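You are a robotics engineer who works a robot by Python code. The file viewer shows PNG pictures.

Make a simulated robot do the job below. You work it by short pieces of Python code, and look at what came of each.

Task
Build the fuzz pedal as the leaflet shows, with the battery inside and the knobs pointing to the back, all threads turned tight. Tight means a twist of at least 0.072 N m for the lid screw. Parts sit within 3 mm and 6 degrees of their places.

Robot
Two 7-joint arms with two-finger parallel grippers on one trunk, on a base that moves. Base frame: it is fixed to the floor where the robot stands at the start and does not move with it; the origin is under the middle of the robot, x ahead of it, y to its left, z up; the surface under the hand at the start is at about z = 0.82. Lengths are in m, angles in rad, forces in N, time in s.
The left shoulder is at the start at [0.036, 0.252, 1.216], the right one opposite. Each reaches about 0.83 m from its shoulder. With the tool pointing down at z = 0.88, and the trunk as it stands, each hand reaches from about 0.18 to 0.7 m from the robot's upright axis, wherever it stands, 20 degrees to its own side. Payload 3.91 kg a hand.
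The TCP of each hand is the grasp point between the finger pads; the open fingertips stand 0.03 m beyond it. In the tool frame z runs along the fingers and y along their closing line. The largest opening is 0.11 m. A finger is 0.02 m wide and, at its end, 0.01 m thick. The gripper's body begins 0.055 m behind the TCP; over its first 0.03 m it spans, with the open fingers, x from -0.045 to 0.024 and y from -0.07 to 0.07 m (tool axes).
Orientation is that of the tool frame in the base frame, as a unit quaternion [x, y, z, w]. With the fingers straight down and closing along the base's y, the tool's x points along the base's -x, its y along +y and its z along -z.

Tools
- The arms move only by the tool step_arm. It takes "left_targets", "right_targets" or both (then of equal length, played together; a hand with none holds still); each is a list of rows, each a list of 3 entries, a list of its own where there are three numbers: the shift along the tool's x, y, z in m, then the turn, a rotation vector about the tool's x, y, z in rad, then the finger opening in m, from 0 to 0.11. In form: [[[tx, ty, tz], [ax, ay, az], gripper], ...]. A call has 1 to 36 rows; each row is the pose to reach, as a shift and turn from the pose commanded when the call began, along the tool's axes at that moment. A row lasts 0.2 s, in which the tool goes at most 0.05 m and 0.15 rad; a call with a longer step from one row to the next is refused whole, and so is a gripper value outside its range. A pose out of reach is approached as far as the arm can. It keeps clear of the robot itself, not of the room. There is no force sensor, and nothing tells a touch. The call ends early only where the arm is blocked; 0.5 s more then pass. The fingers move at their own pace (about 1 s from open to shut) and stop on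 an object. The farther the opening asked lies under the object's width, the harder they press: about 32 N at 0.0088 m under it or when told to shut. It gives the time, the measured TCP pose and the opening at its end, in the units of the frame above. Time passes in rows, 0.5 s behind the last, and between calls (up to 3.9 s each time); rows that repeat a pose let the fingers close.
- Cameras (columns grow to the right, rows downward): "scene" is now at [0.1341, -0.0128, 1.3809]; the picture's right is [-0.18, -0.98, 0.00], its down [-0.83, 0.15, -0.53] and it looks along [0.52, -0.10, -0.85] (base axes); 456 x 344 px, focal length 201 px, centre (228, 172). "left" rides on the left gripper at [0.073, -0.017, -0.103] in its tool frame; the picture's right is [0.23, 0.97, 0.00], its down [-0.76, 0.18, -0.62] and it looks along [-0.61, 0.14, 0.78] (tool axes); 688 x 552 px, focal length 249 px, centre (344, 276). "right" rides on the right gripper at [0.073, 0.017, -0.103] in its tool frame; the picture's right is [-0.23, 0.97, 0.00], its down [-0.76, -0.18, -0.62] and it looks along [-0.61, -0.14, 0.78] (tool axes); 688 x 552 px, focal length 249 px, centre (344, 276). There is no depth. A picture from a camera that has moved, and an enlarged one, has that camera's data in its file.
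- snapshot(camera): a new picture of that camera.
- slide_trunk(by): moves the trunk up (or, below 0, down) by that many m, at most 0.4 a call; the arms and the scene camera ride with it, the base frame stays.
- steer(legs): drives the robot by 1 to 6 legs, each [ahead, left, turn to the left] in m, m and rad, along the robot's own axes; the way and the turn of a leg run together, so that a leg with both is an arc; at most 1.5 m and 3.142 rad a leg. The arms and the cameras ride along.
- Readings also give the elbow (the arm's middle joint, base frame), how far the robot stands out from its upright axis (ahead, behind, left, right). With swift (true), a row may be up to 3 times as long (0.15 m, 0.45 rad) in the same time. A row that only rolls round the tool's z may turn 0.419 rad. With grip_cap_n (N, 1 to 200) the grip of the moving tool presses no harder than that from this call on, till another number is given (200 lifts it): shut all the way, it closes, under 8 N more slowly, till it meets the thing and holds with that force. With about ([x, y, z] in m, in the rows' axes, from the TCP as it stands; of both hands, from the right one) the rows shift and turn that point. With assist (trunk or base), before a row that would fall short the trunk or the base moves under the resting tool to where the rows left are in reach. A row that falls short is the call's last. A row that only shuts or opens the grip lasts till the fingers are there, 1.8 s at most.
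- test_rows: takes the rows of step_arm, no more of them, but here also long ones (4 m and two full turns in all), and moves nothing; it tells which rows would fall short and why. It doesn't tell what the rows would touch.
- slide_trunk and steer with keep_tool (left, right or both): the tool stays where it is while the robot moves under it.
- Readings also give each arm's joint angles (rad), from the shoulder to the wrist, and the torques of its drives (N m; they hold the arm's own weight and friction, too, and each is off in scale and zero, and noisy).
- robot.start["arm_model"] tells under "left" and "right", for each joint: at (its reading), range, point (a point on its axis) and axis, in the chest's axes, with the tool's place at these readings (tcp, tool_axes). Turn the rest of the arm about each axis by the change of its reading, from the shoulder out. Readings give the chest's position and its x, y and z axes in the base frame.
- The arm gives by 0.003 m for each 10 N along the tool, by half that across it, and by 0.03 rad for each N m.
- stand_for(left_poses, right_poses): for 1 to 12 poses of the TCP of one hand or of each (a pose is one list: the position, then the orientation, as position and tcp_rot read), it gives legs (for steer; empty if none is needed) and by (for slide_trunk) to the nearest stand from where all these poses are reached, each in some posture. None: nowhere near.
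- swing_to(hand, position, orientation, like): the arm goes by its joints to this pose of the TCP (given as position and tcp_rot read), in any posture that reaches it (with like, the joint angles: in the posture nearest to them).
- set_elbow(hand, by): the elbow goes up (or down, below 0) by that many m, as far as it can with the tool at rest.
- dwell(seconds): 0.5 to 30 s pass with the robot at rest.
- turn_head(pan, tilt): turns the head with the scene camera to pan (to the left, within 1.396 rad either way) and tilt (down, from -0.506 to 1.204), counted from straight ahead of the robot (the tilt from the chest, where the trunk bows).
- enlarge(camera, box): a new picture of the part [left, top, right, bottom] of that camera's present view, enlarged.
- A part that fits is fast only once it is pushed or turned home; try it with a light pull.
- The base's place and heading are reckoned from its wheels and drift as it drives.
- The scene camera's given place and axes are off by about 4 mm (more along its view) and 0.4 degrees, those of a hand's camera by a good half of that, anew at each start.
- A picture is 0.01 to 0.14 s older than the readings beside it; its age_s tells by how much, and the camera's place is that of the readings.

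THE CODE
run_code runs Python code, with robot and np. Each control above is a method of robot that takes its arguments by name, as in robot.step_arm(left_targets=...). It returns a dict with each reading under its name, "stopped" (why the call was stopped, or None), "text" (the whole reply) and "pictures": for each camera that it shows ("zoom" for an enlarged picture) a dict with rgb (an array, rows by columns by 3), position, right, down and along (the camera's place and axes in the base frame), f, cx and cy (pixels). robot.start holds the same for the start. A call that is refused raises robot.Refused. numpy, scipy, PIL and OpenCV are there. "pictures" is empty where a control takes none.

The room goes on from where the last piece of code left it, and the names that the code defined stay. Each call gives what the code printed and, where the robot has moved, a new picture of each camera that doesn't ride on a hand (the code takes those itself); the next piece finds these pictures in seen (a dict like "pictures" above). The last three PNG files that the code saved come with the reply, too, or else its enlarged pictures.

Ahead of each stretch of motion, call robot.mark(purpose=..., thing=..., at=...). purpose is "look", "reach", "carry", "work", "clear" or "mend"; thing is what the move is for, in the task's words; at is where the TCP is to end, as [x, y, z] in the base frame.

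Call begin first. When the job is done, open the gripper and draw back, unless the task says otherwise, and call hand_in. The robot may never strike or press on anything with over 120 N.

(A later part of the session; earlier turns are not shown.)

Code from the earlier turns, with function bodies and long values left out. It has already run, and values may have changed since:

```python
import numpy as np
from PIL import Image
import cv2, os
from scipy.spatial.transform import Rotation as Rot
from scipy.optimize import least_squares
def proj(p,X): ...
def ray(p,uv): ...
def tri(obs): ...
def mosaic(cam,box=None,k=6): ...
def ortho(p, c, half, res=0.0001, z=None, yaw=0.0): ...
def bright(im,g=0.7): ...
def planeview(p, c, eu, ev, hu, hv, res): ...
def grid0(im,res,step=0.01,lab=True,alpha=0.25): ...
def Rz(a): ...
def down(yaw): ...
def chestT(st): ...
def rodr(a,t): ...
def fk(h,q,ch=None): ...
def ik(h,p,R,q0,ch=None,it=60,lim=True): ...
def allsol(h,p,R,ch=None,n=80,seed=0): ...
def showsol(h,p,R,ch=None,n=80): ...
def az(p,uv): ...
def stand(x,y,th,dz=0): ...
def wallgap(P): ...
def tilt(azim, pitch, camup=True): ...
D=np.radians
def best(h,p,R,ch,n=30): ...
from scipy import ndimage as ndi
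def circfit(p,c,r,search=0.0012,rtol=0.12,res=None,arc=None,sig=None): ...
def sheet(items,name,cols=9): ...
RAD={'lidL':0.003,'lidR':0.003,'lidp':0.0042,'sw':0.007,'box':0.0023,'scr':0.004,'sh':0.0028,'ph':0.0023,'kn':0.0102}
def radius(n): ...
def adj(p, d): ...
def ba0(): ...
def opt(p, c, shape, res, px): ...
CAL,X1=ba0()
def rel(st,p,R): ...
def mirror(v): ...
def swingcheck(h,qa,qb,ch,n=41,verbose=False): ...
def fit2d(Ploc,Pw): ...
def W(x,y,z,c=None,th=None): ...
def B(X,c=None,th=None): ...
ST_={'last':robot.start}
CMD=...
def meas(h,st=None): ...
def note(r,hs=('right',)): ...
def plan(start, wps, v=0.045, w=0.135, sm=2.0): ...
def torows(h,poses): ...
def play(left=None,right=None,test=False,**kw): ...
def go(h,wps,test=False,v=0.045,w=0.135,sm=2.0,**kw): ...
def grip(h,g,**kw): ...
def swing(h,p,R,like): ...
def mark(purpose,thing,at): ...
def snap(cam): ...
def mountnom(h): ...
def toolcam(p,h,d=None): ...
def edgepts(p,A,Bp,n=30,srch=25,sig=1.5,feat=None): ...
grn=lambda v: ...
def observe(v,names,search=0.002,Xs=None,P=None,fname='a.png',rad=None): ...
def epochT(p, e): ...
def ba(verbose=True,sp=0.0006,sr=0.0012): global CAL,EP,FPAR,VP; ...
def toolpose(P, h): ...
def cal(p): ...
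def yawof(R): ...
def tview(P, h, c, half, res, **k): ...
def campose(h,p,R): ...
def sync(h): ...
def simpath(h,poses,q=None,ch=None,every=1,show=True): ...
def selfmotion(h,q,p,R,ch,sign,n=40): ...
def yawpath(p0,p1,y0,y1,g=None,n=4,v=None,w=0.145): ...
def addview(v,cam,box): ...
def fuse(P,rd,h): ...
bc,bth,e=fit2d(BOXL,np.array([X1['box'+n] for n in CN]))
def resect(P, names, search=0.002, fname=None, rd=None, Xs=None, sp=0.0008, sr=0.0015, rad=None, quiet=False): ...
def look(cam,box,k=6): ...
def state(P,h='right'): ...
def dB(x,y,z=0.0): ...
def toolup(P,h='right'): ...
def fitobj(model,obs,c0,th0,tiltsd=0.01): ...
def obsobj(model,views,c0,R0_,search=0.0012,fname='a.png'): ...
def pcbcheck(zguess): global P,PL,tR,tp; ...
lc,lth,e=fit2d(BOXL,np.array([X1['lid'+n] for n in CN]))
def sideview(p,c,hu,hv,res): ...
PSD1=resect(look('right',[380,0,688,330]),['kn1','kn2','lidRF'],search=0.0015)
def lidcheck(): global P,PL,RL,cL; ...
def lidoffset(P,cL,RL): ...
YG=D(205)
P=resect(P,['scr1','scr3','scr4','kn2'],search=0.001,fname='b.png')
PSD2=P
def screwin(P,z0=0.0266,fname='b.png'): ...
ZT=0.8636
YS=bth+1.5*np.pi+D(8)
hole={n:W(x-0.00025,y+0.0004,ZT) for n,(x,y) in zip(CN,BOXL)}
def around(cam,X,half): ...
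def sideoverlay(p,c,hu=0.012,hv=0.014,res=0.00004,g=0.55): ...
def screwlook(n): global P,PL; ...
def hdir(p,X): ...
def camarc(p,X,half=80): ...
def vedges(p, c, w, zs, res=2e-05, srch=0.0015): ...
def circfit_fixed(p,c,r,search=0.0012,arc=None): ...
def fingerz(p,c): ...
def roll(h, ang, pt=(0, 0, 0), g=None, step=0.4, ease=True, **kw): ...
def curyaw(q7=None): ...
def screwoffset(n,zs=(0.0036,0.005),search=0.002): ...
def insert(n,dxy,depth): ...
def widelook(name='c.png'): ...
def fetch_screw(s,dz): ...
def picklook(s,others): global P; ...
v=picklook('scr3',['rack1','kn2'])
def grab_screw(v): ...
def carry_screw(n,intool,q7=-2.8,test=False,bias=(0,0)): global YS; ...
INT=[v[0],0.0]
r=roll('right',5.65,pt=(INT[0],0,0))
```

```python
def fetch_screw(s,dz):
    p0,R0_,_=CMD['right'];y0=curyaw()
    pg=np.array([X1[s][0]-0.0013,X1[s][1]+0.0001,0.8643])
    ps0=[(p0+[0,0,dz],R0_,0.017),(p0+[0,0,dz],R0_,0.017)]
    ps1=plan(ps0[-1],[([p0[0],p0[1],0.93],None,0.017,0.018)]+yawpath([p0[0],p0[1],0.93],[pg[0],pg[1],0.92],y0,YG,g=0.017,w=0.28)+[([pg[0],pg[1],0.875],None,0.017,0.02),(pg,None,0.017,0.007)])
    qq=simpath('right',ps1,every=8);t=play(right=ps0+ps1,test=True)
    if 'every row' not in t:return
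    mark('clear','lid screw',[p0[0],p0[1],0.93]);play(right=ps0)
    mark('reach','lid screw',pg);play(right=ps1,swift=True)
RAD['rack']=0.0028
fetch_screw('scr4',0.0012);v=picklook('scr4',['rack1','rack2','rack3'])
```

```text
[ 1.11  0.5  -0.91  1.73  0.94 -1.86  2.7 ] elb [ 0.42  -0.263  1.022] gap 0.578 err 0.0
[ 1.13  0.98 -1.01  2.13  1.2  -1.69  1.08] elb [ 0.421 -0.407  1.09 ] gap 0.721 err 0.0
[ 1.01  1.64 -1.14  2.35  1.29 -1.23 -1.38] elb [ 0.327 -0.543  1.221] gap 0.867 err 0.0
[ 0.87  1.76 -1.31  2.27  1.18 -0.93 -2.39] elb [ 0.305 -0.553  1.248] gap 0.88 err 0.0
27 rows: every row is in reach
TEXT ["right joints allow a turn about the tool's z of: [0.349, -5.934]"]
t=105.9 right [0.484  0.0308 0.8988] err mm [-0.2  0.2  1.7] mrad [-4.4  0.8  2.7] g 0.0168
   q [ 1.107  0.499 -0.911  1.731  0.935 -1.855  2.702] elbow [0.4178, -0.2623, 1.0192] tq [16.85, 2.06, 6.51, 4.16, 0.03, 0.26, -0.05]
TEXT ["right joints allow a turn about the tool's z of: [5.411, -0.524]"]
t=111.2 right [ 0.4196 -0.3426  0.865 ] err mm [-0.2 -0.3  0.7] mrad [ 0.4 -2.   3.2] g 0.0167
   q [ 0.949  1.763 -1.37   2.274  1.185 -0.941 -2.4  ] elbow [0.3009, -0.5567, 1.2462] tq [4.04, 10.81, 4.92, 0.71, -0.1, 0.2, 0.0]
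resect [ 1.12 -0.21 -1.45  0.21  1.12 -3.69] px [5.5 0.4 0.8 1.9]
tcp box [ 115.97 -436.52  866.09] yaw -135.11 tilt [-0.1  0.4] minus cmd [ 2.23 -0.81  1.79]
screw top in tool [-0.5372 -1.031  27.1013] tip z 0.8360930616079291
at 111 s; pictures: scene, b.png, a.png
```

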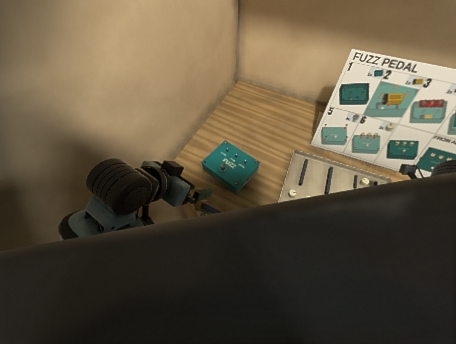

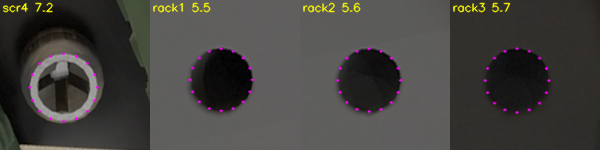

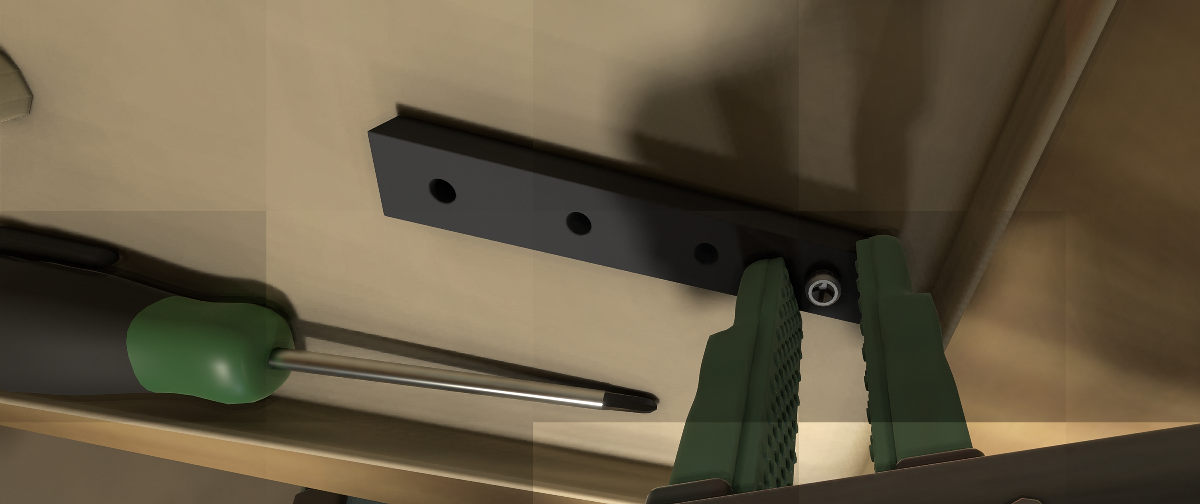

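```python
PSD3=P
X,rr=screwin(P,0.0268);print(X*1000,rr*2000)
v=np.array([-X[0],X[1],0.0270]);INT=[v[0],0.0]
grab_screw(v)
Ps=mosaic('right',[300,200,380,280]);X,rr=screwin(Ps,0.0267,'c.png');print('held',X*1000);INT=[-X[0]+0.0001,0.0]
r=carry_screw('LF',INT,bias=(-0.0001,-0.0014))
if r: screwlook('LF');d=screwoffset('LF',zs=(0.0045,0.0065))
```

```text
[  0.8433  -1.387  -26.8   ] 7.287348873877293
TEXT ["right joints allow a turn about the tool's z of: [5.411, -0.524]"]
t=111.9 right [ 0.4192 -0.3413  0.8652] err mm [-0.  -0.2  1.2] mrad [ 0.4 -2.   3.2] g 0.0079
   q [ 0.949  1.761 -1.368  2.276  1.183 -0.942 -2.395] elbow [0.3029, -0.5543, 1.2463] tq [4.34, 10.93, 4.41, 0.53, 0.0, 0.13, 0.0]
held [  0.4478  -0.1115 -26.7   ]
YS 254.38383807781275 [ 1.44  0.16 -1.3   1.35  1.11 -1.66 -2.8 ]
27 rows: every row is in reach
TEXT ["right joints allow a turn about the tool's z of: [6.109, -0.175]"]
t=116.3 right [0.4317 0.1816 0.9079] err mm [-0.5 -0.6  0.2] mrad [ 1.2 -1.6  4.4] g 0.0079
   q [ 1.461  0.166 -1.33   1.36   1.14  -1.637 -2.791] elbow [0.4271, -0.128, 1.0906] tq [19.45, -1.41, 6.76, 2.53, -0.12, 0.22, -0.08]
right lateral -0.48 left lateral 0.70 (w 5.03) offset box [ 0.39 -0.61  0.  ] right alone [0.49 0.01 5.94]
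at 116 s; pictures: scene, c.png, a.png, b.png
```

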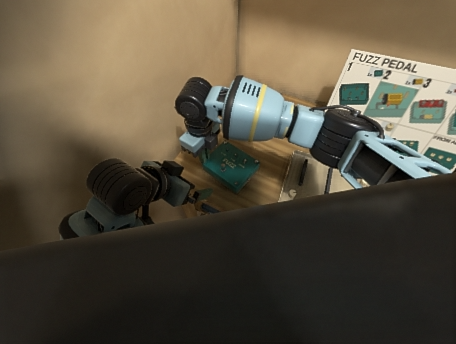

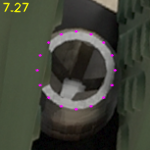

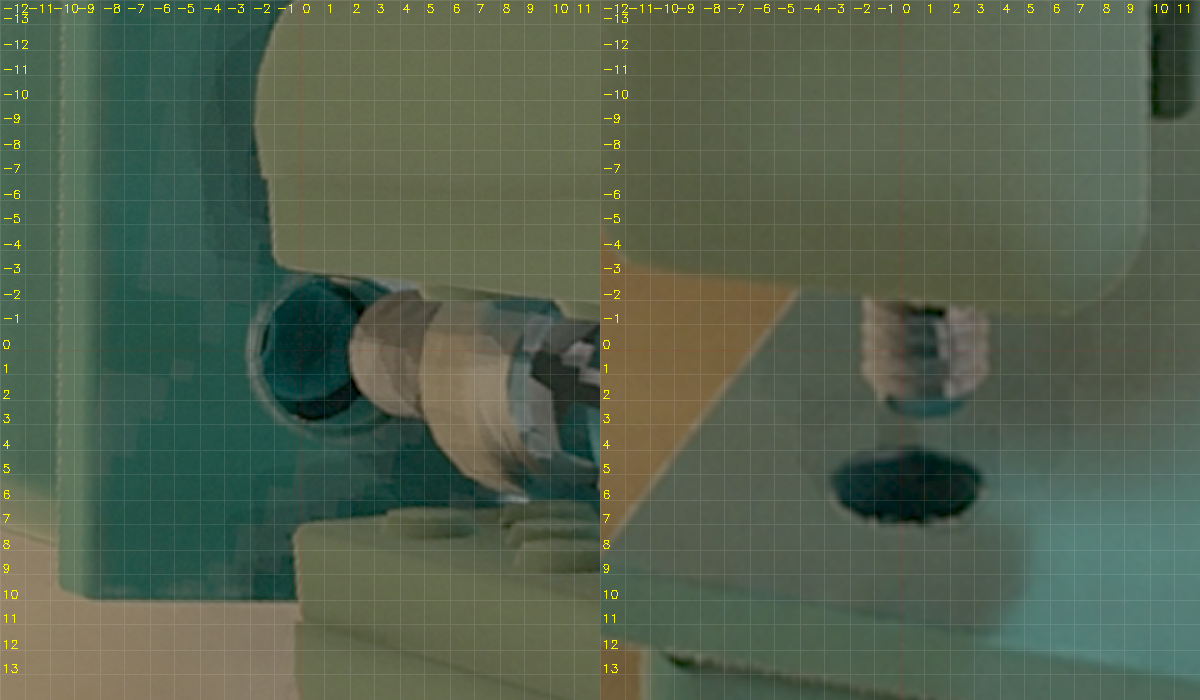

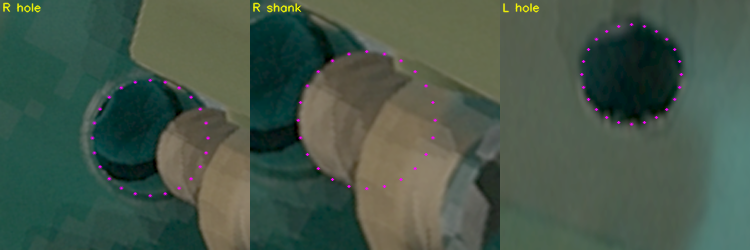

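```python
mark('carry','lid screw',CMD['right'][0]-[0,0,0.01])
insert('LF',(-0.00025,0.0003),0.0124)
```

```text
TEXT ["right joints allow a turn about the tool's z of: [6.283, -0.175]"]
t=117.8 right [0.4317 0.1824 0.898 ] err mm [-0.4 -0.1  2.7] mrad [ 2.8 -0.4  4.4] g 0.0079
   q [ 1.445  0.161 -1.339  1.344  1.127 -1.618 -2.798] elbow [0.4276, -0.1282, 1.0841] tq [15.97, -1.74, 5.31, 1.57, -0.07, 0.64, -0.05]
tcp box [-50.61  62.32 897.89] yaw -85.84 tilt [-0.6  1.5] minus cmd [0.07 0.15 2.59]
tip depth under lid top 6.306457865941084
at 118 s; pictures: scene, a.png
```

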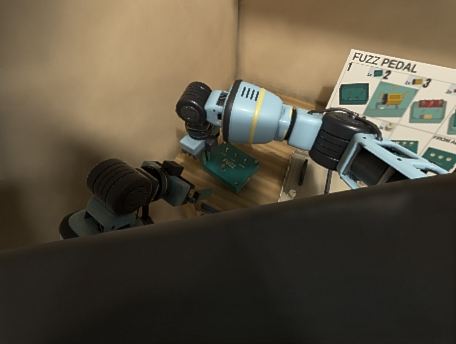

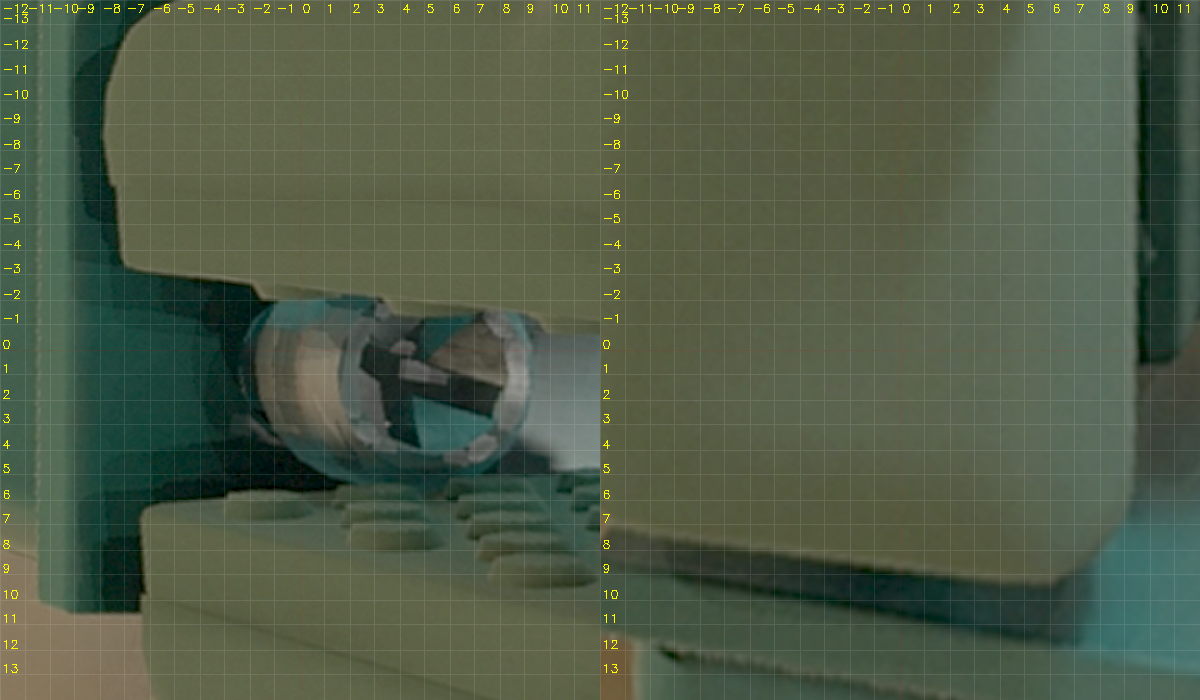

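```python
mark('work','lid screw',CMD['right'][0])
r=roll('right',5.6,pt=(INT[0],0,0))
screwlook('LF');state(P);PLw=widelook()
c=np.array([0.364,-0.195,0.838])
Image.fromarray(np.vstack([grid0(bright(ortho(p,c,(0.035,0.125),0.00018,yaw=lth),0.7),0.00018,0.01) for p in (VP['R2'],PSD1,PSD2,VP['R0'])])).save('b.png')
```

```text
TEXT ["right joints allow a turn about the tool's z of: [0.698, -5.76]"]
t=121.2 right [0.4325 0.1816 0.8979] err mm [ 0.7 -0.9  2.6] mrad [1.1 1.7 2.5] g 0.0079
   q [ 0.988 -0.178 -0.545  1.337  0.241 -2.009  2.316] elbow [0.3089, -0.0828, 0.9835] tq [14.51, -6.15, 0.71, 5.25, 0.51, -0.16, 0.01]
tcp box [-50.07  62.65 897.67] yaw -46.84 tilt [-1.7 -0.2] minus cmd [0.92 0.31 2.37]
at 121 s; pictures: scene, a.png, c.png, b.png
```

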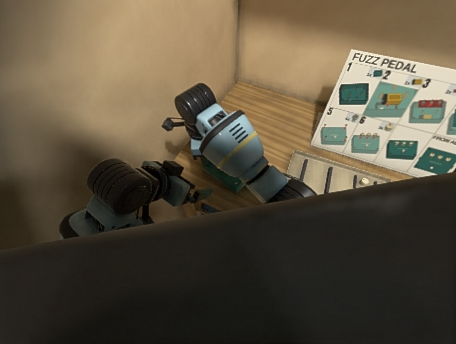

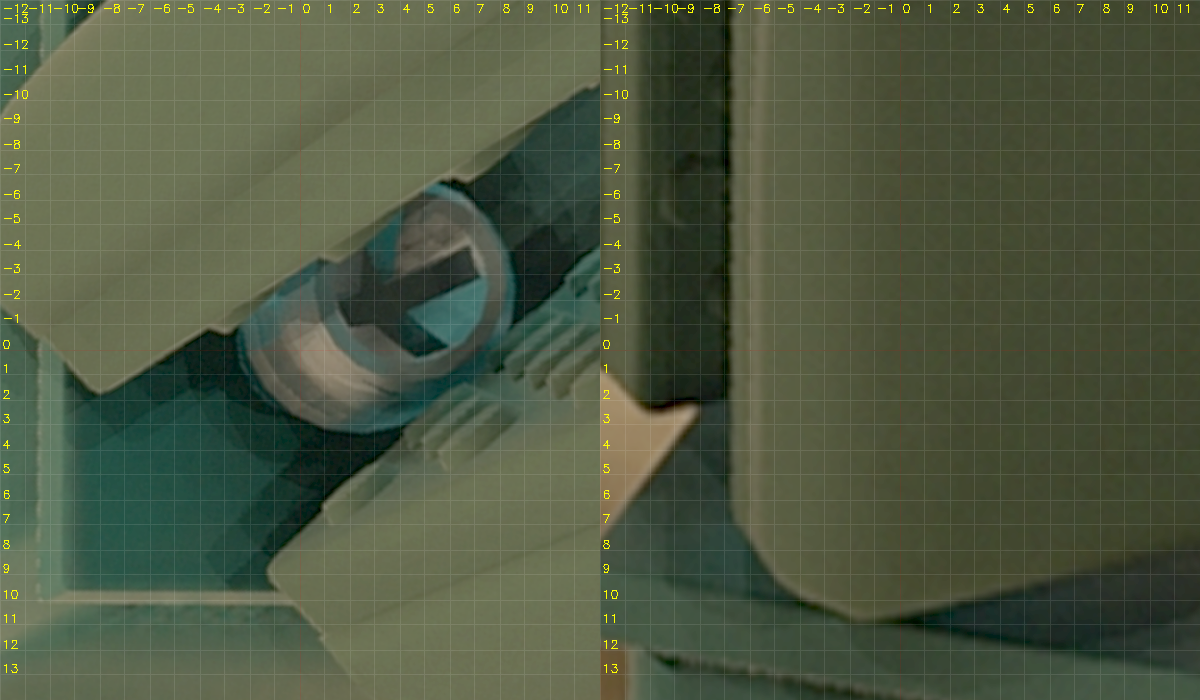

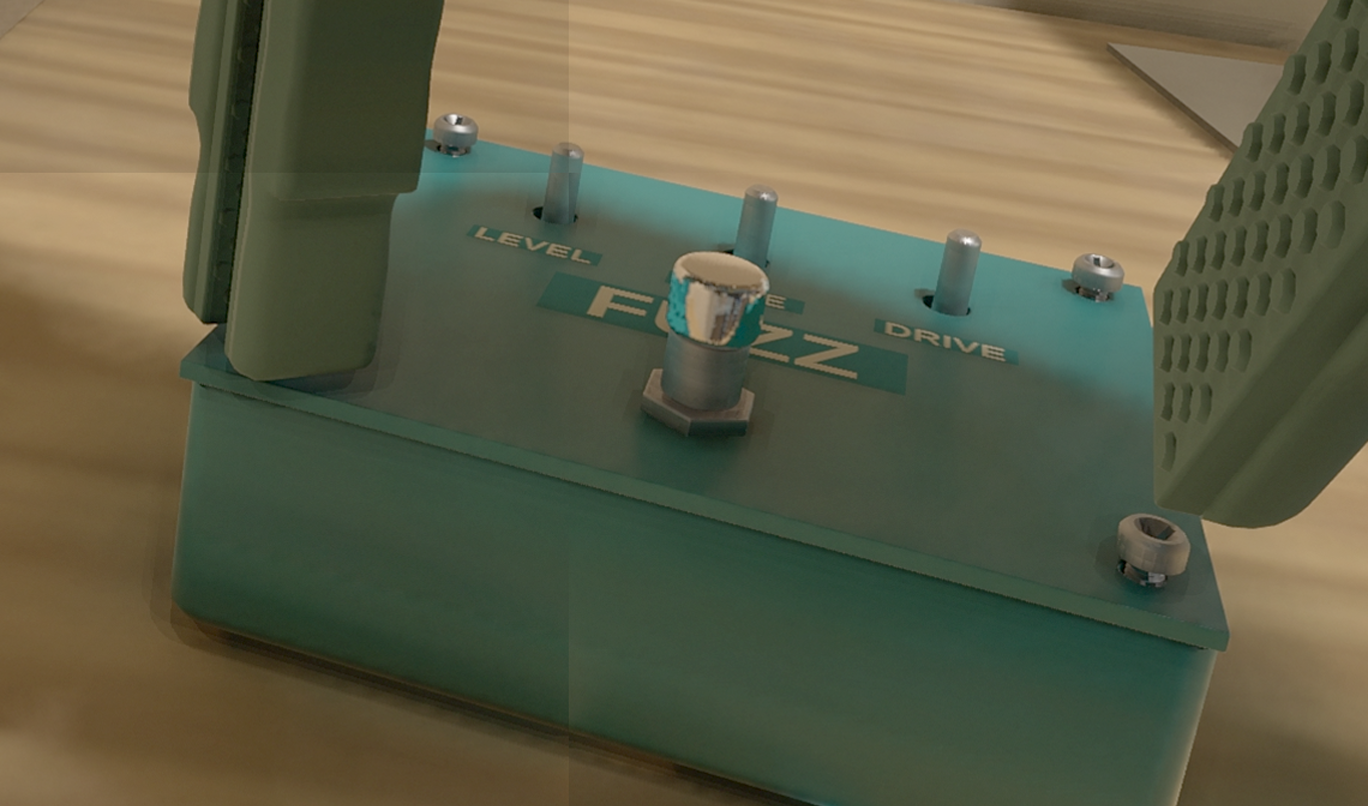

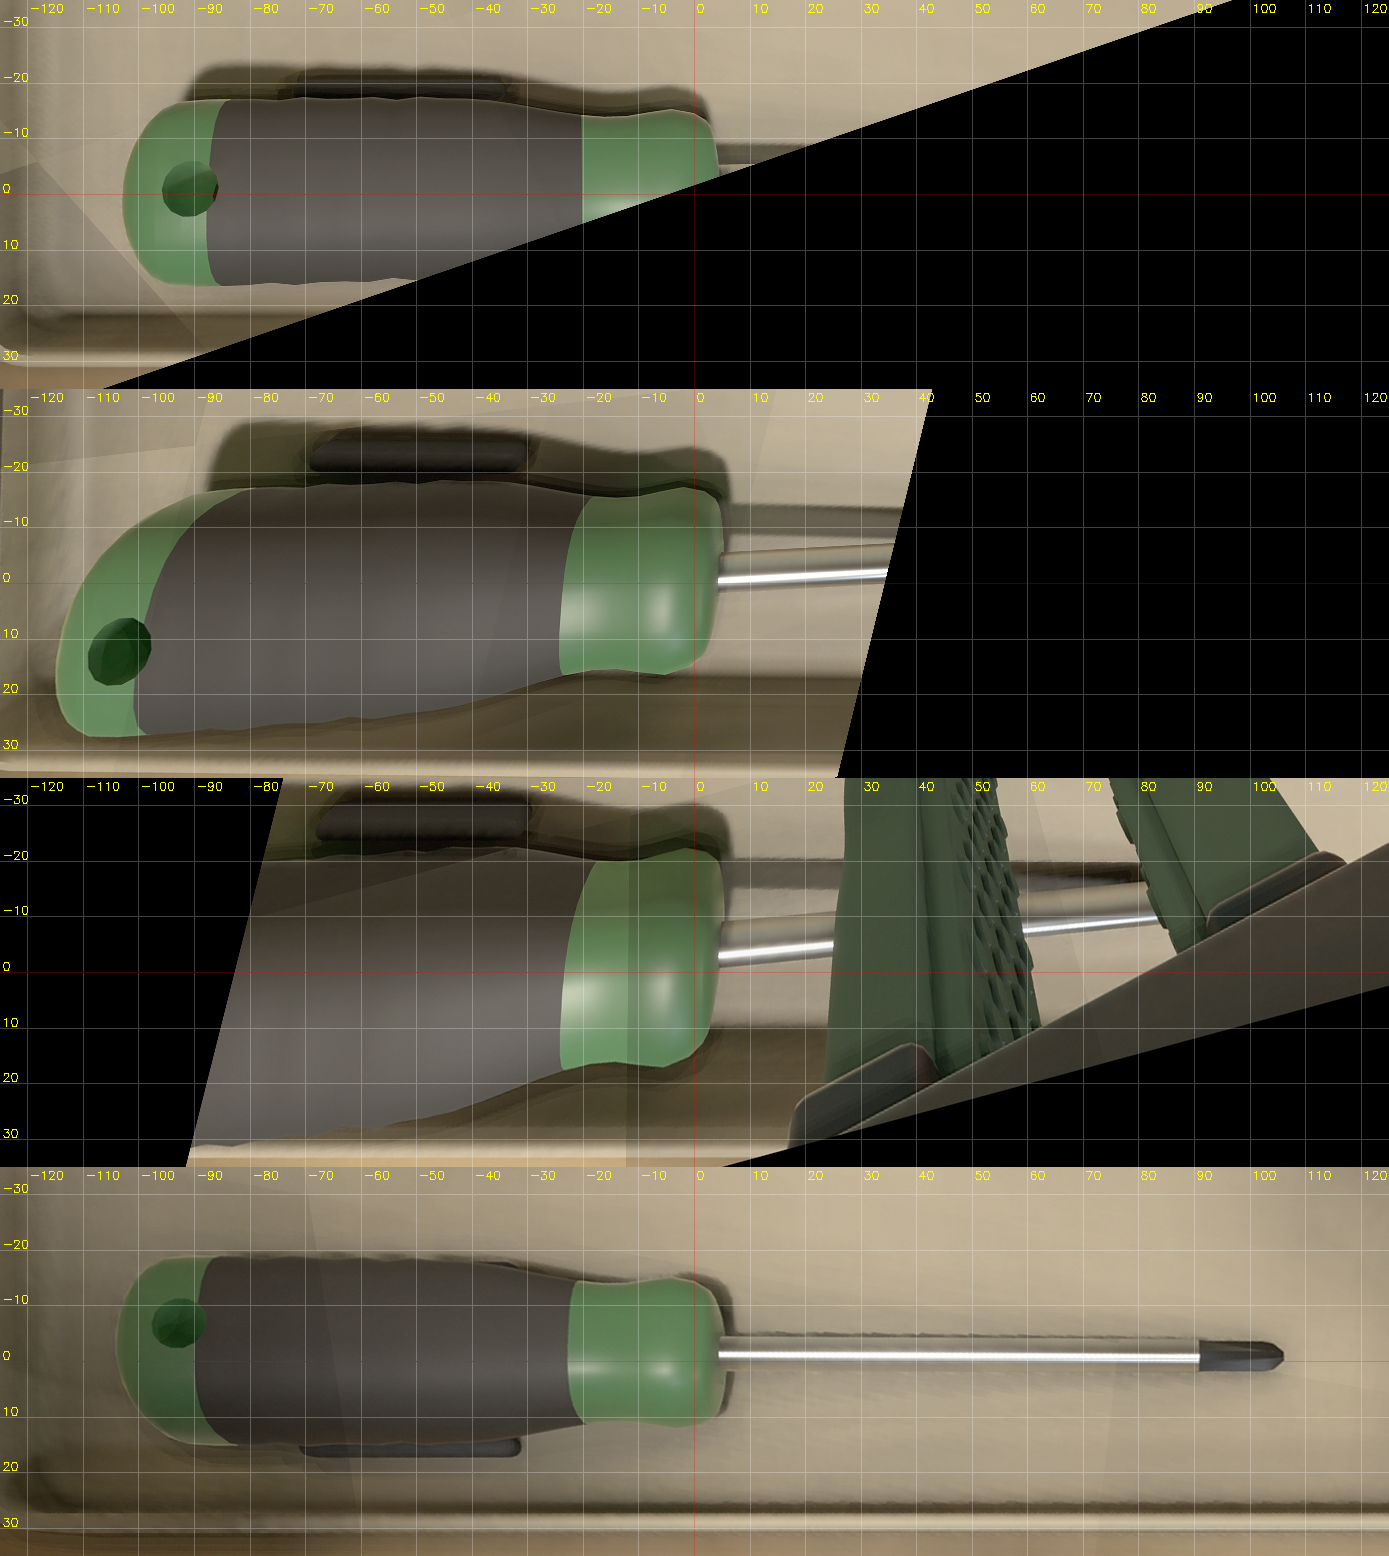

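```python
def silh(p,A,Bp,r,ss,srch=0.0015,feat=None):
    # silhouette points of a body of revolution about A->Bp; r: radius (function of s); returns (s,side,uv)
    A=np.array(A);u=np.array(Bp)-A;u/=np.linalg.norm(u);out=[]
    for s in ss:
        c=A+u*s;v=c-p['position'];v-=u*(v@u);dist=np.linalg.norm(v);n=np.cross(u,v/dist);rr=r(s) if callable(r) else r
        for sg in (1,-1):
            k=np.arange(-srch,srch,0.00002)
            X=c+sg*n*(rr+k)[:,None,None]+u*np.linspace(-0.0006,0.0006,7)[None,:,None]
            uv=proj(p,X).astype(np.float32)-0.5
            if uv.min()<2 or uv[...,0].max()>p['rgb'].shape[1]-3 or uv[...,1].max()>p['rgb'].shape[0]-3: continue
            val=cv2.remap(p['rgb'],uv[...,0],uv[...,1],cv2.INTER_LINEAR).astype(float).mean(1);val=feat(val) if feat else np.sqrt(val)
            sg_=max(3,0.7*np.linalg.norm(c-p['position'])/p['f']/0.00002)
            g=np.linalg.norm(np.atleast_2d(ndi.gaussian_filter1d(val,sg_,axis=0,order=1).T).T,axis=1);g[:5]=0;g[-5:]=0
            out.append((s,sg,proj(p,c+sg*n*(rr+k[g.argmax()]))))
    return out
def axisdist(p,uv,A,u):
    d=ray(p,uv);n=np.cross(u,d);n/=np.linalg.norm(n,axis=-1,keepdims=True);return np.abs((np.array(p['position'])-A)@n.T)
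def closest_s(p,uv,A,u):
    d=ray(p,uv);w=A-np.array(p['position']);b=d@u;return (b*(d@w)-u@w)/(1-b*b)
def unrolled(p,A,Bp,s0,s1,hw,res):
    A=np.array(A);u=np.array(Bp)-A;u/=np.linalg.norm(u);c=A+u*(s0+s1)/2;v=c-p['position'];v-=u*(v@u);n=np.cross(u,v/np.linalg.norm(v))
    return planeview(p,c,u,-n,(s1-s0)/2,hw,res)
c=np.array([0.364,-0.195,0.838]);ex=np.array([np.cos(lth),np.sin(lth),0]);ey=np.array([-np.sin(lth),np.cos(lth),0])
def gp(p,right,down): return (p,proj(p,c-ey*right/1000-ex*down/1000))
PSD3u=proj(PSD3,[0,0,0]);
tip,res=tri([gp(VP['R0'],105.9,-0.9),(VP['R1'],np.array([614.5,305.5])/0.5),(PSD3,np.array([659,403])/0.4)]);print('tip',tip,res*1000)
jun,res=tri([gp(VP['R0'],4.5,-1.5),gp(PSD1,4.5,-1.9),gp(PSD2,4.5,-4.9)]);print('junction',jun,res*1000)
u=(jun-tip);print(np.linalg.norm(u),np.degrees(np.arcsin(u[2]/np.linalg.norm(u))))
ims=[grid0(bright(unrolled(p,tip,jun,-0.01,0.22,0.022,0.00016),0.7),0.00016,0.005,alpha=0.12) for p in (VP['R0'],VP['R1'],VP['R2'],PSD1,PSD3)]
Image.fromarray(np.vstack(ims)).save('a.png')
```

```text
tip [ 0.3611 -0.3013  0.824 ] [0.3849 0.1405 0.2668]
junction [ 0.3653 -0.1991  0.8358] [0.2212 0.9674 0.8177]
0.1030081414368741 6.614365427925469
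at 121 s; pictures: a.png
```

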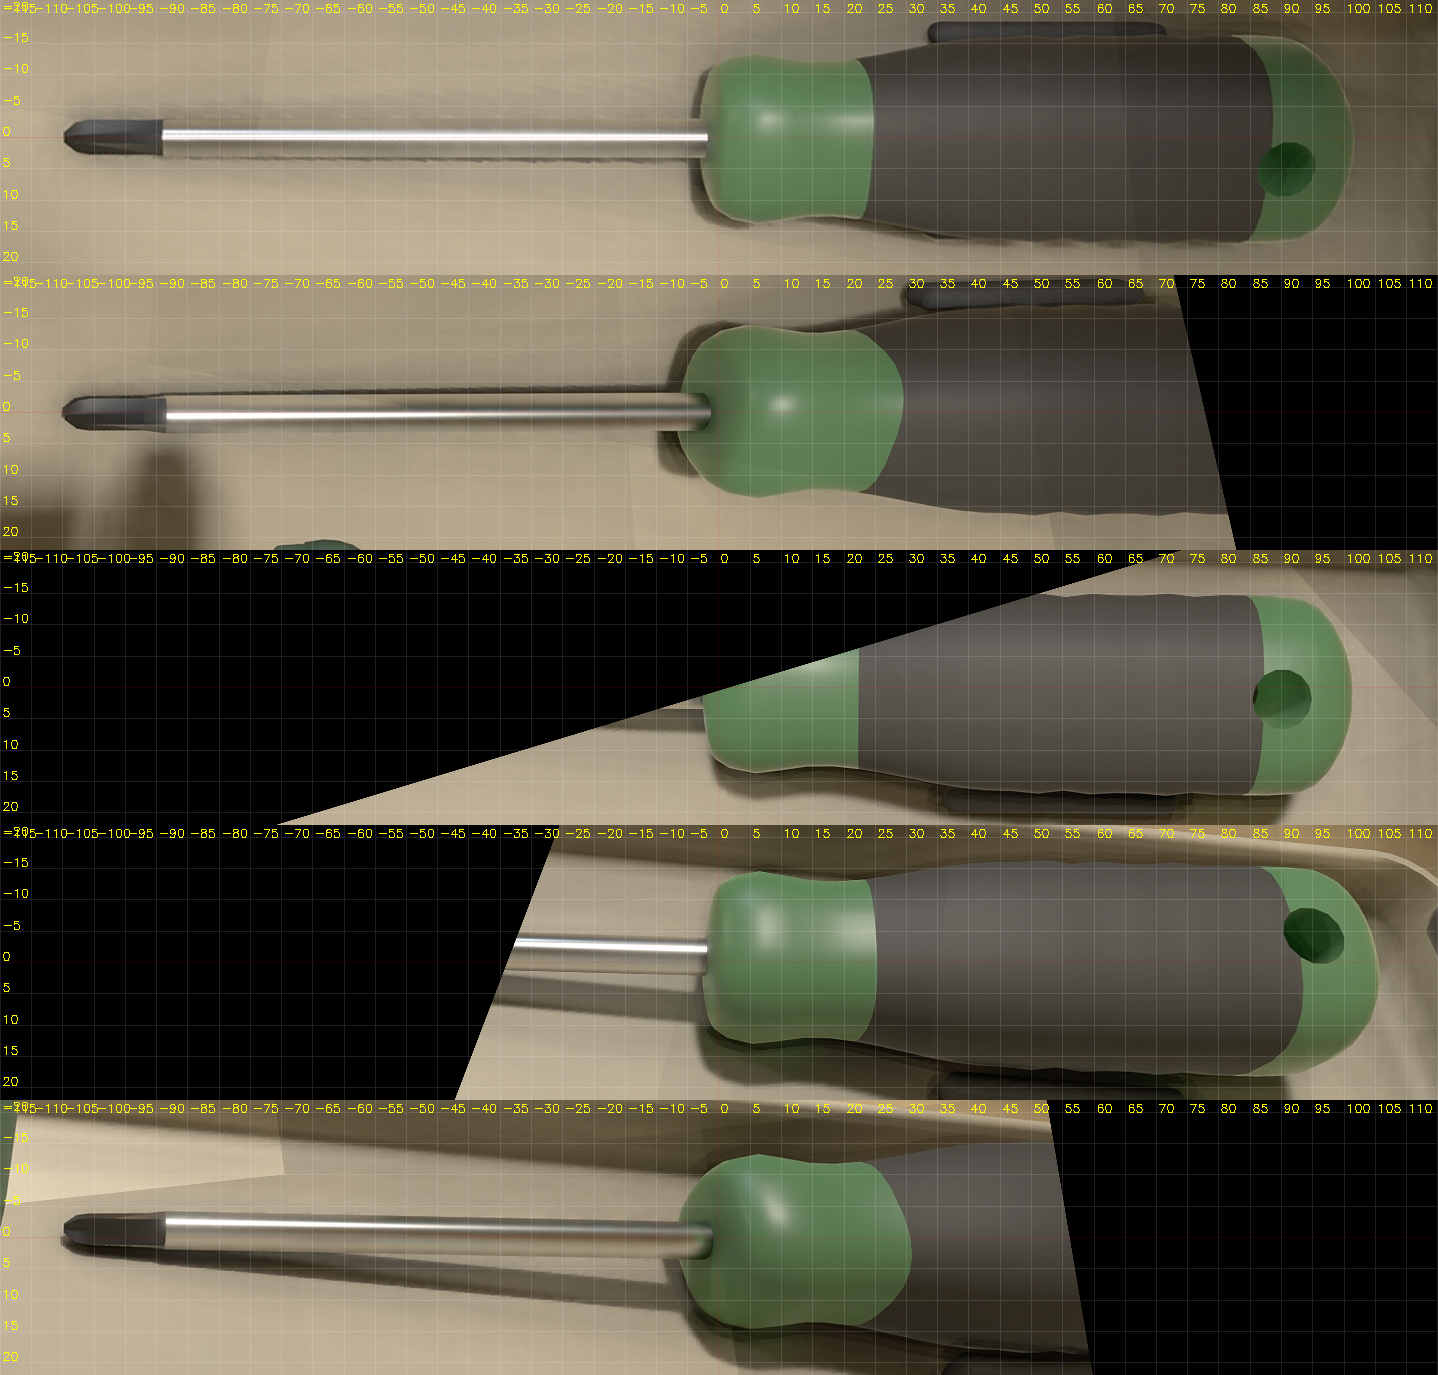

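```python
PROF=np.array([[0.016,0.003],[0.1015,0.003],[0.108,0.0130],[0.111,0.0133],[0.116,0.0127],[0.121,0.0123],[0.127,0.0127],[0.135,0.0142],[0.148,0.0161],[0.193,0.0162]])
prof=lambda s:np.interp(s,PROF[:,0],PROF[:,1])
SS_SH=np.arange(0.02,0.096,0.005);SS_H=np.arange(0.150,0.19,0.003)
def fitaxis(views,A,u,srch=0.0015,prior=0.005,free_r=False,quiet=False):
    obs=[(p,silh(p,A,A+u,prof,ss,srch)) for p,ss in views];e1=np.cross(u,[0.3,0.2,1]);e1/=np.linalg.norm(e1);e2=np.cross(u,e1)
    def pose(x):
        A2=A+e1*x[0]+e2*x[1];u2=A+u*0.2+e1*x[2]+e2*x[3]-A2;return A2,u2/np.linalg.norm(u2)
    def f(x,split=False):
        A2,u2=pose(x);r=[]
        for p,o in obs:
            if not o:continue
            s=np.array([a[0] for a in o]);uv=np.array([a[2] for a in o])
            r.append((axisdist(p,uv,A2,u2)-prof(s)-np.where(s>0.1,x[4],x[5]))/0.00012)
        return r if split else np.concatenate(r+[x[:4]/prior,x[4:]/(0.001 if free_r else 0.00005)])
    s=least_squares(f,np.zeros(6),x_scale=0.001,loss='soft_l1');s=least_squares(f,s.x,x_scale=0.001,loss='cauchy');A2,u2=pose(s.x)
    if not quiet:print('axis fit',(s.x*1000).round(2),'inliers',[(int((np.abs(r)<2).sum()),len(r)) for r in f(s.x,True)])
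    return A2,u2
u=(jun-tip)/np.linalg.norm(jun-tip);A=tip
vs=[(VP['R0'],np.r_[SS_SH,SS_H]),(VP['R1'],np.r_[SS_SH,SS_H[:8]]),(VP['R2'],SS_H),(VP['S0'],np.r_[SS_SH,SS_H]),(PSD2,np.r_[SS_SH[-3:],SS_H[:6]])]
A,u=fitaxis(vs,A,u,0.0025,free_r=True);A,u=fitaxis(vs,A,u,0.0008,free_r=True)
SD0=(A.copy(),u.copy());print(A,u,np.degrees(np.arcsin(u[2])),np.degrees(np.arctan2(u[1],u[0])),A+u*0.17,A+u*0.206)
ims=[grid0(bright(unrolled(p,A,A+u,-0.01,0.22,0.022,0.00016),0.7),0.00016,0.005,alpha=0.12) for p in (VP['R0'],VP['R1'],VP['R2'],VP['S0'],PSD2)]
Image.fromarray(np.vstack(ims)).save('a.png')
```

```text
axis fit [ 1.46 -0.67  0.69  2.55  0.63 -0.66] inliers [(24, 60), (15, 48), (7, 21), (29, 60), (7, 18)]
axis fit [-0.66  0.07  0.26  0.08  0.32 -0.06] inliers [(32, 60), (19, 48), (11, 24), (52, 60), (8, 18)]
[ 0.3621 -0.3014  0.8243] [0.0369 0.9943 0.0996] 5.715403284861679 87.87204456540385 [ 0.3683 -0.1323  0.8412] [ 0.3697 -0.0965  0.8448]
at 121 s; pictures: a.png
```

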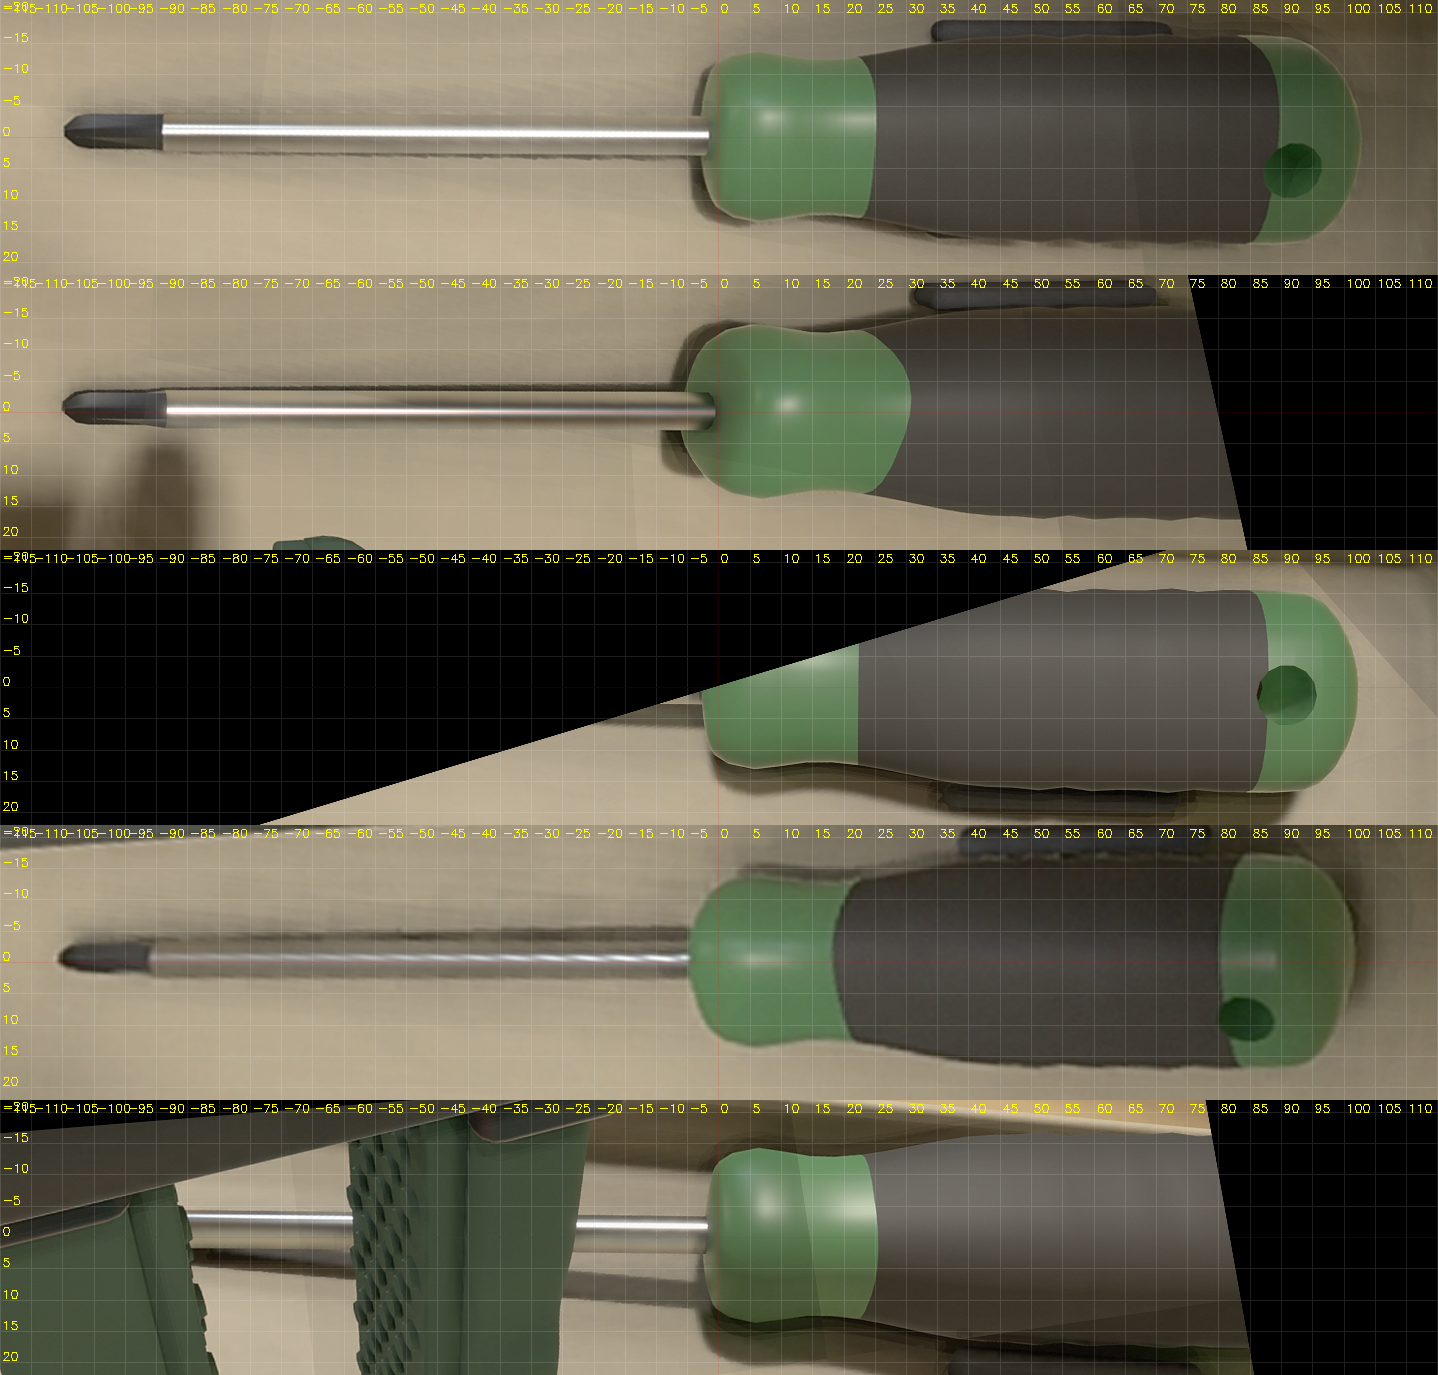

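```python
sdA=np.array([0.3612,-0.3014,0.8243]);sdu=np.array([0.3681,-0.1323,0.8412])-sdA;sdu/=np.linalg.norm(sdu)
def frame(x,z):
    x=np.array(x,float)/np.linalg.norm(x);z=np.array(z,float)-x*(x@z);z/=np.linalg.norm(z);return Rot.from_matrix(np.c_[x,np.cross(z,x),z])
SG=0.185;ZG=0.0215
Rpick=frame(-sdu,[0,0,-1]);ppick=sdA+sdu*SG-Rpick.apply([0,0,ZG])+np.array([0.0003,0.0005,-0.0005])
p0,R0_,_=CMD['right'];y0=curyaw();print(np.degrees(y0))
rel0=[(p0+[0,0,0.002],R0_,0.017),(p0+[0,0,0.002],R0_,0.017)]
up=np.array([p0[0],p0[1],0.935]);hov=ppick+[0,0,0.035]
A1=plan(rel0[-1],[(up,None,0.017,0.018)]+yawpath(up,[hov[0],hov[1],0.93],y0,D(87.7),g=0.038,w=0.2)+[(hov,Rpick,0.038,0.02)])
qa=simpath('right',A1,every=4)
HXY=np.array([0.395,-0.005]);HZ=0.868;AZR=D(80);AZL=D(-35)
def sdpt(s): return np.array([HXY[0],HXY[1],HZ+s])
Rpres=tilt(AZR,0,False);ppres=sdpt(SG)-Rpres.apply([0,0,ZG])
A2=plan((ppick,Rpick,0.0),[(ppick+[0,0,0.03],None,0.0,0.012),(ppick+[0.005,0.02,0.13],None,0.0,0.035),(ppres,Rpres,0.0)])
print('present');qb_=simpath('right',[(ppick,Rpick,0)]+A2,q=qa[-1],every=3)
print('lowest tip',min((p+R.apply([SG,0,ZG]))[2] for p,R,g in A2[4:]),[(p+R.apply([SG,0,ZG])).round(3).tolist() for p,R,g in A2[::3]])
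def pivot(k,S1=0.175):
    R=tilt(AZR,k*np.pi/2,False);return sdpt(SG)-R.apply([0,0,ZG+(S1-SG-ZG)*k]),R
A3=plan((ppres,Rpres,0.04),[(*pivot(k),0.04) for k in np.arange(1,7)/6])
print('pivot');qc=simpath('right',A3,q=qb_[-1],every=3)
RLh=tilt(AZL,0,False);pLh=sdpt(0.117)-RLh.apply([0,0,0.014]);pLpre=pLh-RLh.apply([0,0,0.05])
B1=plan(CMD['left'],[(pLpre,RLh,0.045),(pLh,RLh,0.045)]);print('left');ql=simpath('left',B1,every=2)
dirS=tilt(bth,D(30),False);pS=W(-0.0365,0,ZT+0.018)-dirS.apply([0,0,0.020])
B2=plan(B1[-1],[(pLpre,RLh,0.045),(pS-dirS.apply([0,0,0.04])+[0,0,0.01],dirS,0.03),(pS,dirS,0.03,0.015)]);print('left steady');qs=simpath('left',B2,q=ql[-1],every=2)
```

```text
-66.47252719544824
[ 1.02 -0.14 -0.6   1.34  0.32 -2.01  2.37] elb [ 0.321 -0.086  0.988] gap 0.414 err 0.0
[ 1.16  0.12 -0.87  1.56  0.77 -2.01  2.34] elb [ 0.388 -0.141  1.014] gap 0.461 err 0.0
[ 1.12  0.4  -0.96  1.91  0.97 -1.98  1.74] elb [ 0.415 -0.23   1.015] gap 0.546 err 0.0
[ 1.1   0.69 -1.02  2.19  1.09 -1.89  1.08] elb [ 0.425 -0.322  1.038] gap 0.636 err 0.0
[ 1.05  1.   -1.06  2.42  1.14 -1.72  0.35] elb [ 0.412 -0.415  1.08 ] gap 0.73 err 0.0
[ 0.95  1.1  -1.08  2.43  1.04 -1.53  0.21] elb [ 0.394 -0.446  1.086] gap 0.763 err 0.0
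present
[ 0.89  1.08 -1.13  2.36  0.94 -1.46  0.18] elb [ 0.387 -0.445  1.074] gap 0.763 err 0.0
[ 0.93  1.09 -1.1   2.41  1.   -1.51  0.2 ] elb [ 0.392 -0.445  1.082] gap 0.763 err 0.0
[ 1.12  1.05 -0.98  2.48  1.26 -1.69  0.28] elb [ 0.416 -0.423  1.101] gap 0.737 err 0.0
[ 1.13  1.19 -0.92  2.51  1.29 -1.36  0.24] elb [ 0.404 -0.458  1.132] gap 0.774 err 0.0098
[ 1.37  1.41 -1.33  2.51  1.17 -0.7   0.21] elb [ 0.377 -0.502  1.184] gap 0.82 err 0.0211
[ 1.52  1.47 -1.72  2.51  0.22 -0.21  0.96] elb [ 0.364 -0.514  1.191] gap 0.834 err 0.0137
[ 0.91  1.39 -1.26  2.48 -1.28 -0.34  2.28] elb [ 0.361 -0.509  1.151] gap 0.83 err 0.0
[ 0.9   1.38 -1.26  2.47 -1.36 -0.37  2.34] elb [ 0.361 -0.507  1.146] gap 0.828 err 0.0
lowest tip 0.8579429109951795 [[0.362, -0.301, 0.827], [0.362, -0.298, 0.869], [0.367, -0.276, 0.941], [0.37, -0.225, 0.898], [0.377, -0.152, 0.866], [0.387, -0.065, 0.858], [0.395, -0.005, 0.868]]
pivot
[ 0.92  1.39 -1.26  2.48 -1.24 -0.34  2.24] elb [ 0.362 -0.508  1.15 ] gap 0.828 err 0.0
[ 1.89  1.35 -2.    2.51  0.18 -0.33  1.16] elb [ 0.395 -0.485  1.207] gap 0.802 err 0.0144
[ 2.49  1.06 -2.38  2.51  0.92 -0.56  0.89] elb [ 0.427 -0.422  1.305] gap 0.735 err 0.0036
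[ 2.65  0.72 -2.43  2.37  1.54 -0.66  0.64] elb [ 0.426 -0.336  1.387] gap 0.65 err 0.0
[ 2.61  0.51 -2.37  2.19  1.94 -0.92  0.42] elb [ 0.426 -0.267  1.404] gap 0.581 err 0.0
[ 2.6   0.5  -2.37  2.17  1.97 -0.94  0.41] elb [ 0.426 -0.26   1.404] gap 0.575 err 0.0
left
[ 0.52  0.16 -0.57  2.29  0.36 -1.67  0.01] elb [-0.036  0.258  0.899] gap 0.116 err 0.0
[ 0.43  0.16 -0.59  2.31  0.38 -1.43 -0.06] elb [-0.06   0.244  0.892] gap 0.133 err 0.0
[ 0.35  0.16 -0.62  2.28  0.44 -1.11 -0.17] elb [-0.085  0.23   0.887] gap 0.15 err 0.0
[ 0.32  0.18 -0.69  2.2   0.57 -0.78 -0.32] elb [-0.097  0.227  0.886] gap 0.154 err 0.0
[ 0.38  0.16 -0.81  2.06  0.71 -0.5  -0.47] elb [-0.075  0.231  0.888] gap 0.148 err 0.0
[ 0.44  0.08 -0.84  1.95  0.71 -0.47 -0.49] elb [-0.047  0.216  0.889] gap 0.159 err 0.0
left steady
[ 0.42  0.11 -0.83  1.98  0.72 -0.47 -0.49] elb [-0.056  0.221  0.889] gap 0.155 err 0.0
[ 0.35  0.19 -0.74  2.11  0.67 -0.59 -0.42] elb [-0.089  0.233  0.887] gap 0.147 err 0.0
[ 0.35  0.14 -0.63  2.11  0.5  -0.86 -0.29] elb [-0.08   0.222  0.886] gap 0.157 err 0.0
[ 0.4   0.1  -0.59  2.05  0.38 -1.03 -0.22] elb [-0.059  0.222  0.888] gap 0.154 err 0.0
[ 0.43  0.07 -0.6   1.95  0.36 -0.99 -0.23] elb [-0.045  0.217  0.89 ] gap 0.158 err 0.0
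[ 0.44  0.05 -0.61  1.89  0.36 -0.96 -0.24] elb [-0.038  0.214  0.891] gap 0.16 err 0.0
at 121 s; pictures: none, as the robot has not moved
```

```python
def build(hxy,azr,azl,hz=0.868):
    global HXY,HZ,AZR,AZL,Rpres,ppres,A2,A3,RLh,pLh,pLpre
    HXY=np.array(hxy);HZ=hz;AZR=D(azr);AZL=D(azl)
    Rpres=tilt(AZR,0,False);ppres=sdpt(SG)-Rpres.apply([0,0,ZG])
    A2=plan((ppick,Rpick,0.0),[(ppick+[0,0,0.025],None,0.0,0.012),(ppick+[0.03,0.03,0.11],Rz(D(10))*Rpick,0.0,0.035),(ppres,Rpres,0.0)])
    A3=plan((ppres,Rpres,0.04),[(*pivot(k),0.04) for k in np.arange(1,7)/6])
    RLh=tilt(AZL,0,False);pLh=sdpt(0.117)-RLh.apply([0,0,0.014]);pLpre=pLh-RLh.apply([0,0,0.05])
for hxy,azr in [((0.40,0.0),120),((0.41,0.005),130),((0.42,0.0),115)]:
    build(hxy,azr,-35);print(hxy,azr)
    qb_=simpath('right',[(ppick,Rpick,0)]+A2,q=qa[-1],show=False);qc=simpath('right',A3,q=qb_[-1],show=False)
    Q_=np.array(qb_+qc);print(' max q4',Q_[:,3].max().round(2),'min|q6|',np.abs(Q_[:,5]).min().round(2),'max step',np.abs(np.diff(Q_,axis=0)).max().round(2));print(' ',qb_[-1].round(2),qc[-1].round(2),fk('right',qc[-1],chestT(ST_['last']))[2][3].round(3))
    print('  tip',[(p+R.apply([SG,0,ZG])).round(3).tolist() for p,R,g in A2[::3]])
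```

```text
(0.4, 0.0) 120
 max q4 2.41 min|q6| 0.84 max step 0.17
  [ 0.59  0.99 -0.5   1.99  2.51 -0.95 -1.45] [ 1.6   0.69 -1.22  2.14  1.5  -1.83 -0.16] [ 0.477 -0.289  1.156]
  tip [[0.362, -0.301, 0.827], [0.378, -0.293, 0.871], [0.426, -0.258, 0.92], [0.431, -0.206, 0.88], [0.426, -0.136, 0.857], [0.413, -0.054, 0.855], [0.4, 0.0, 0.868]]
(0.41, 0.005) 130
 max q4 2.41 min|q6| 1.04 max step 0.15
  [ 0.74  0.88 -0.55  1.82  2.49 -1.21 -1.42] [ 1.59  0.67 -1.2   2.1   1.48 -1.85 -0.37] [ 0.476 -0.285  1.152]
  tip [[0.362, -0.301, 0.827], [0.38, -0.292, 0.873], [0.429, -0.256, 0.919], [0.44, -0.202, 0.88], [0.438, -0.13, 0.857], [0.424, -0.049, 0.855], [0.41, 0.005, 0.868]]
(0.42, 0.0) 115
 max q4 2.41 min|q6| 0.78 max step 0.19
  [ 0.57  1.01 -0.47  1.98  2.52 -0.89 -1.46] [ 1.61  0.7  -1.22  2.09  1.49 -1.82 -0.15] [ 0.477 -0.294  1.158]
  tip [[0.362, -0.301, 0.827], [0.382, -0.291, 0.877], [0.429, -0.254, 0.915], [0.436, -0.195, 0.875], [0.434, -0.118, 0.854], [0.424, -0.03, 0.86]]
at 121 s; pictures: none, as the robot has not moved
```

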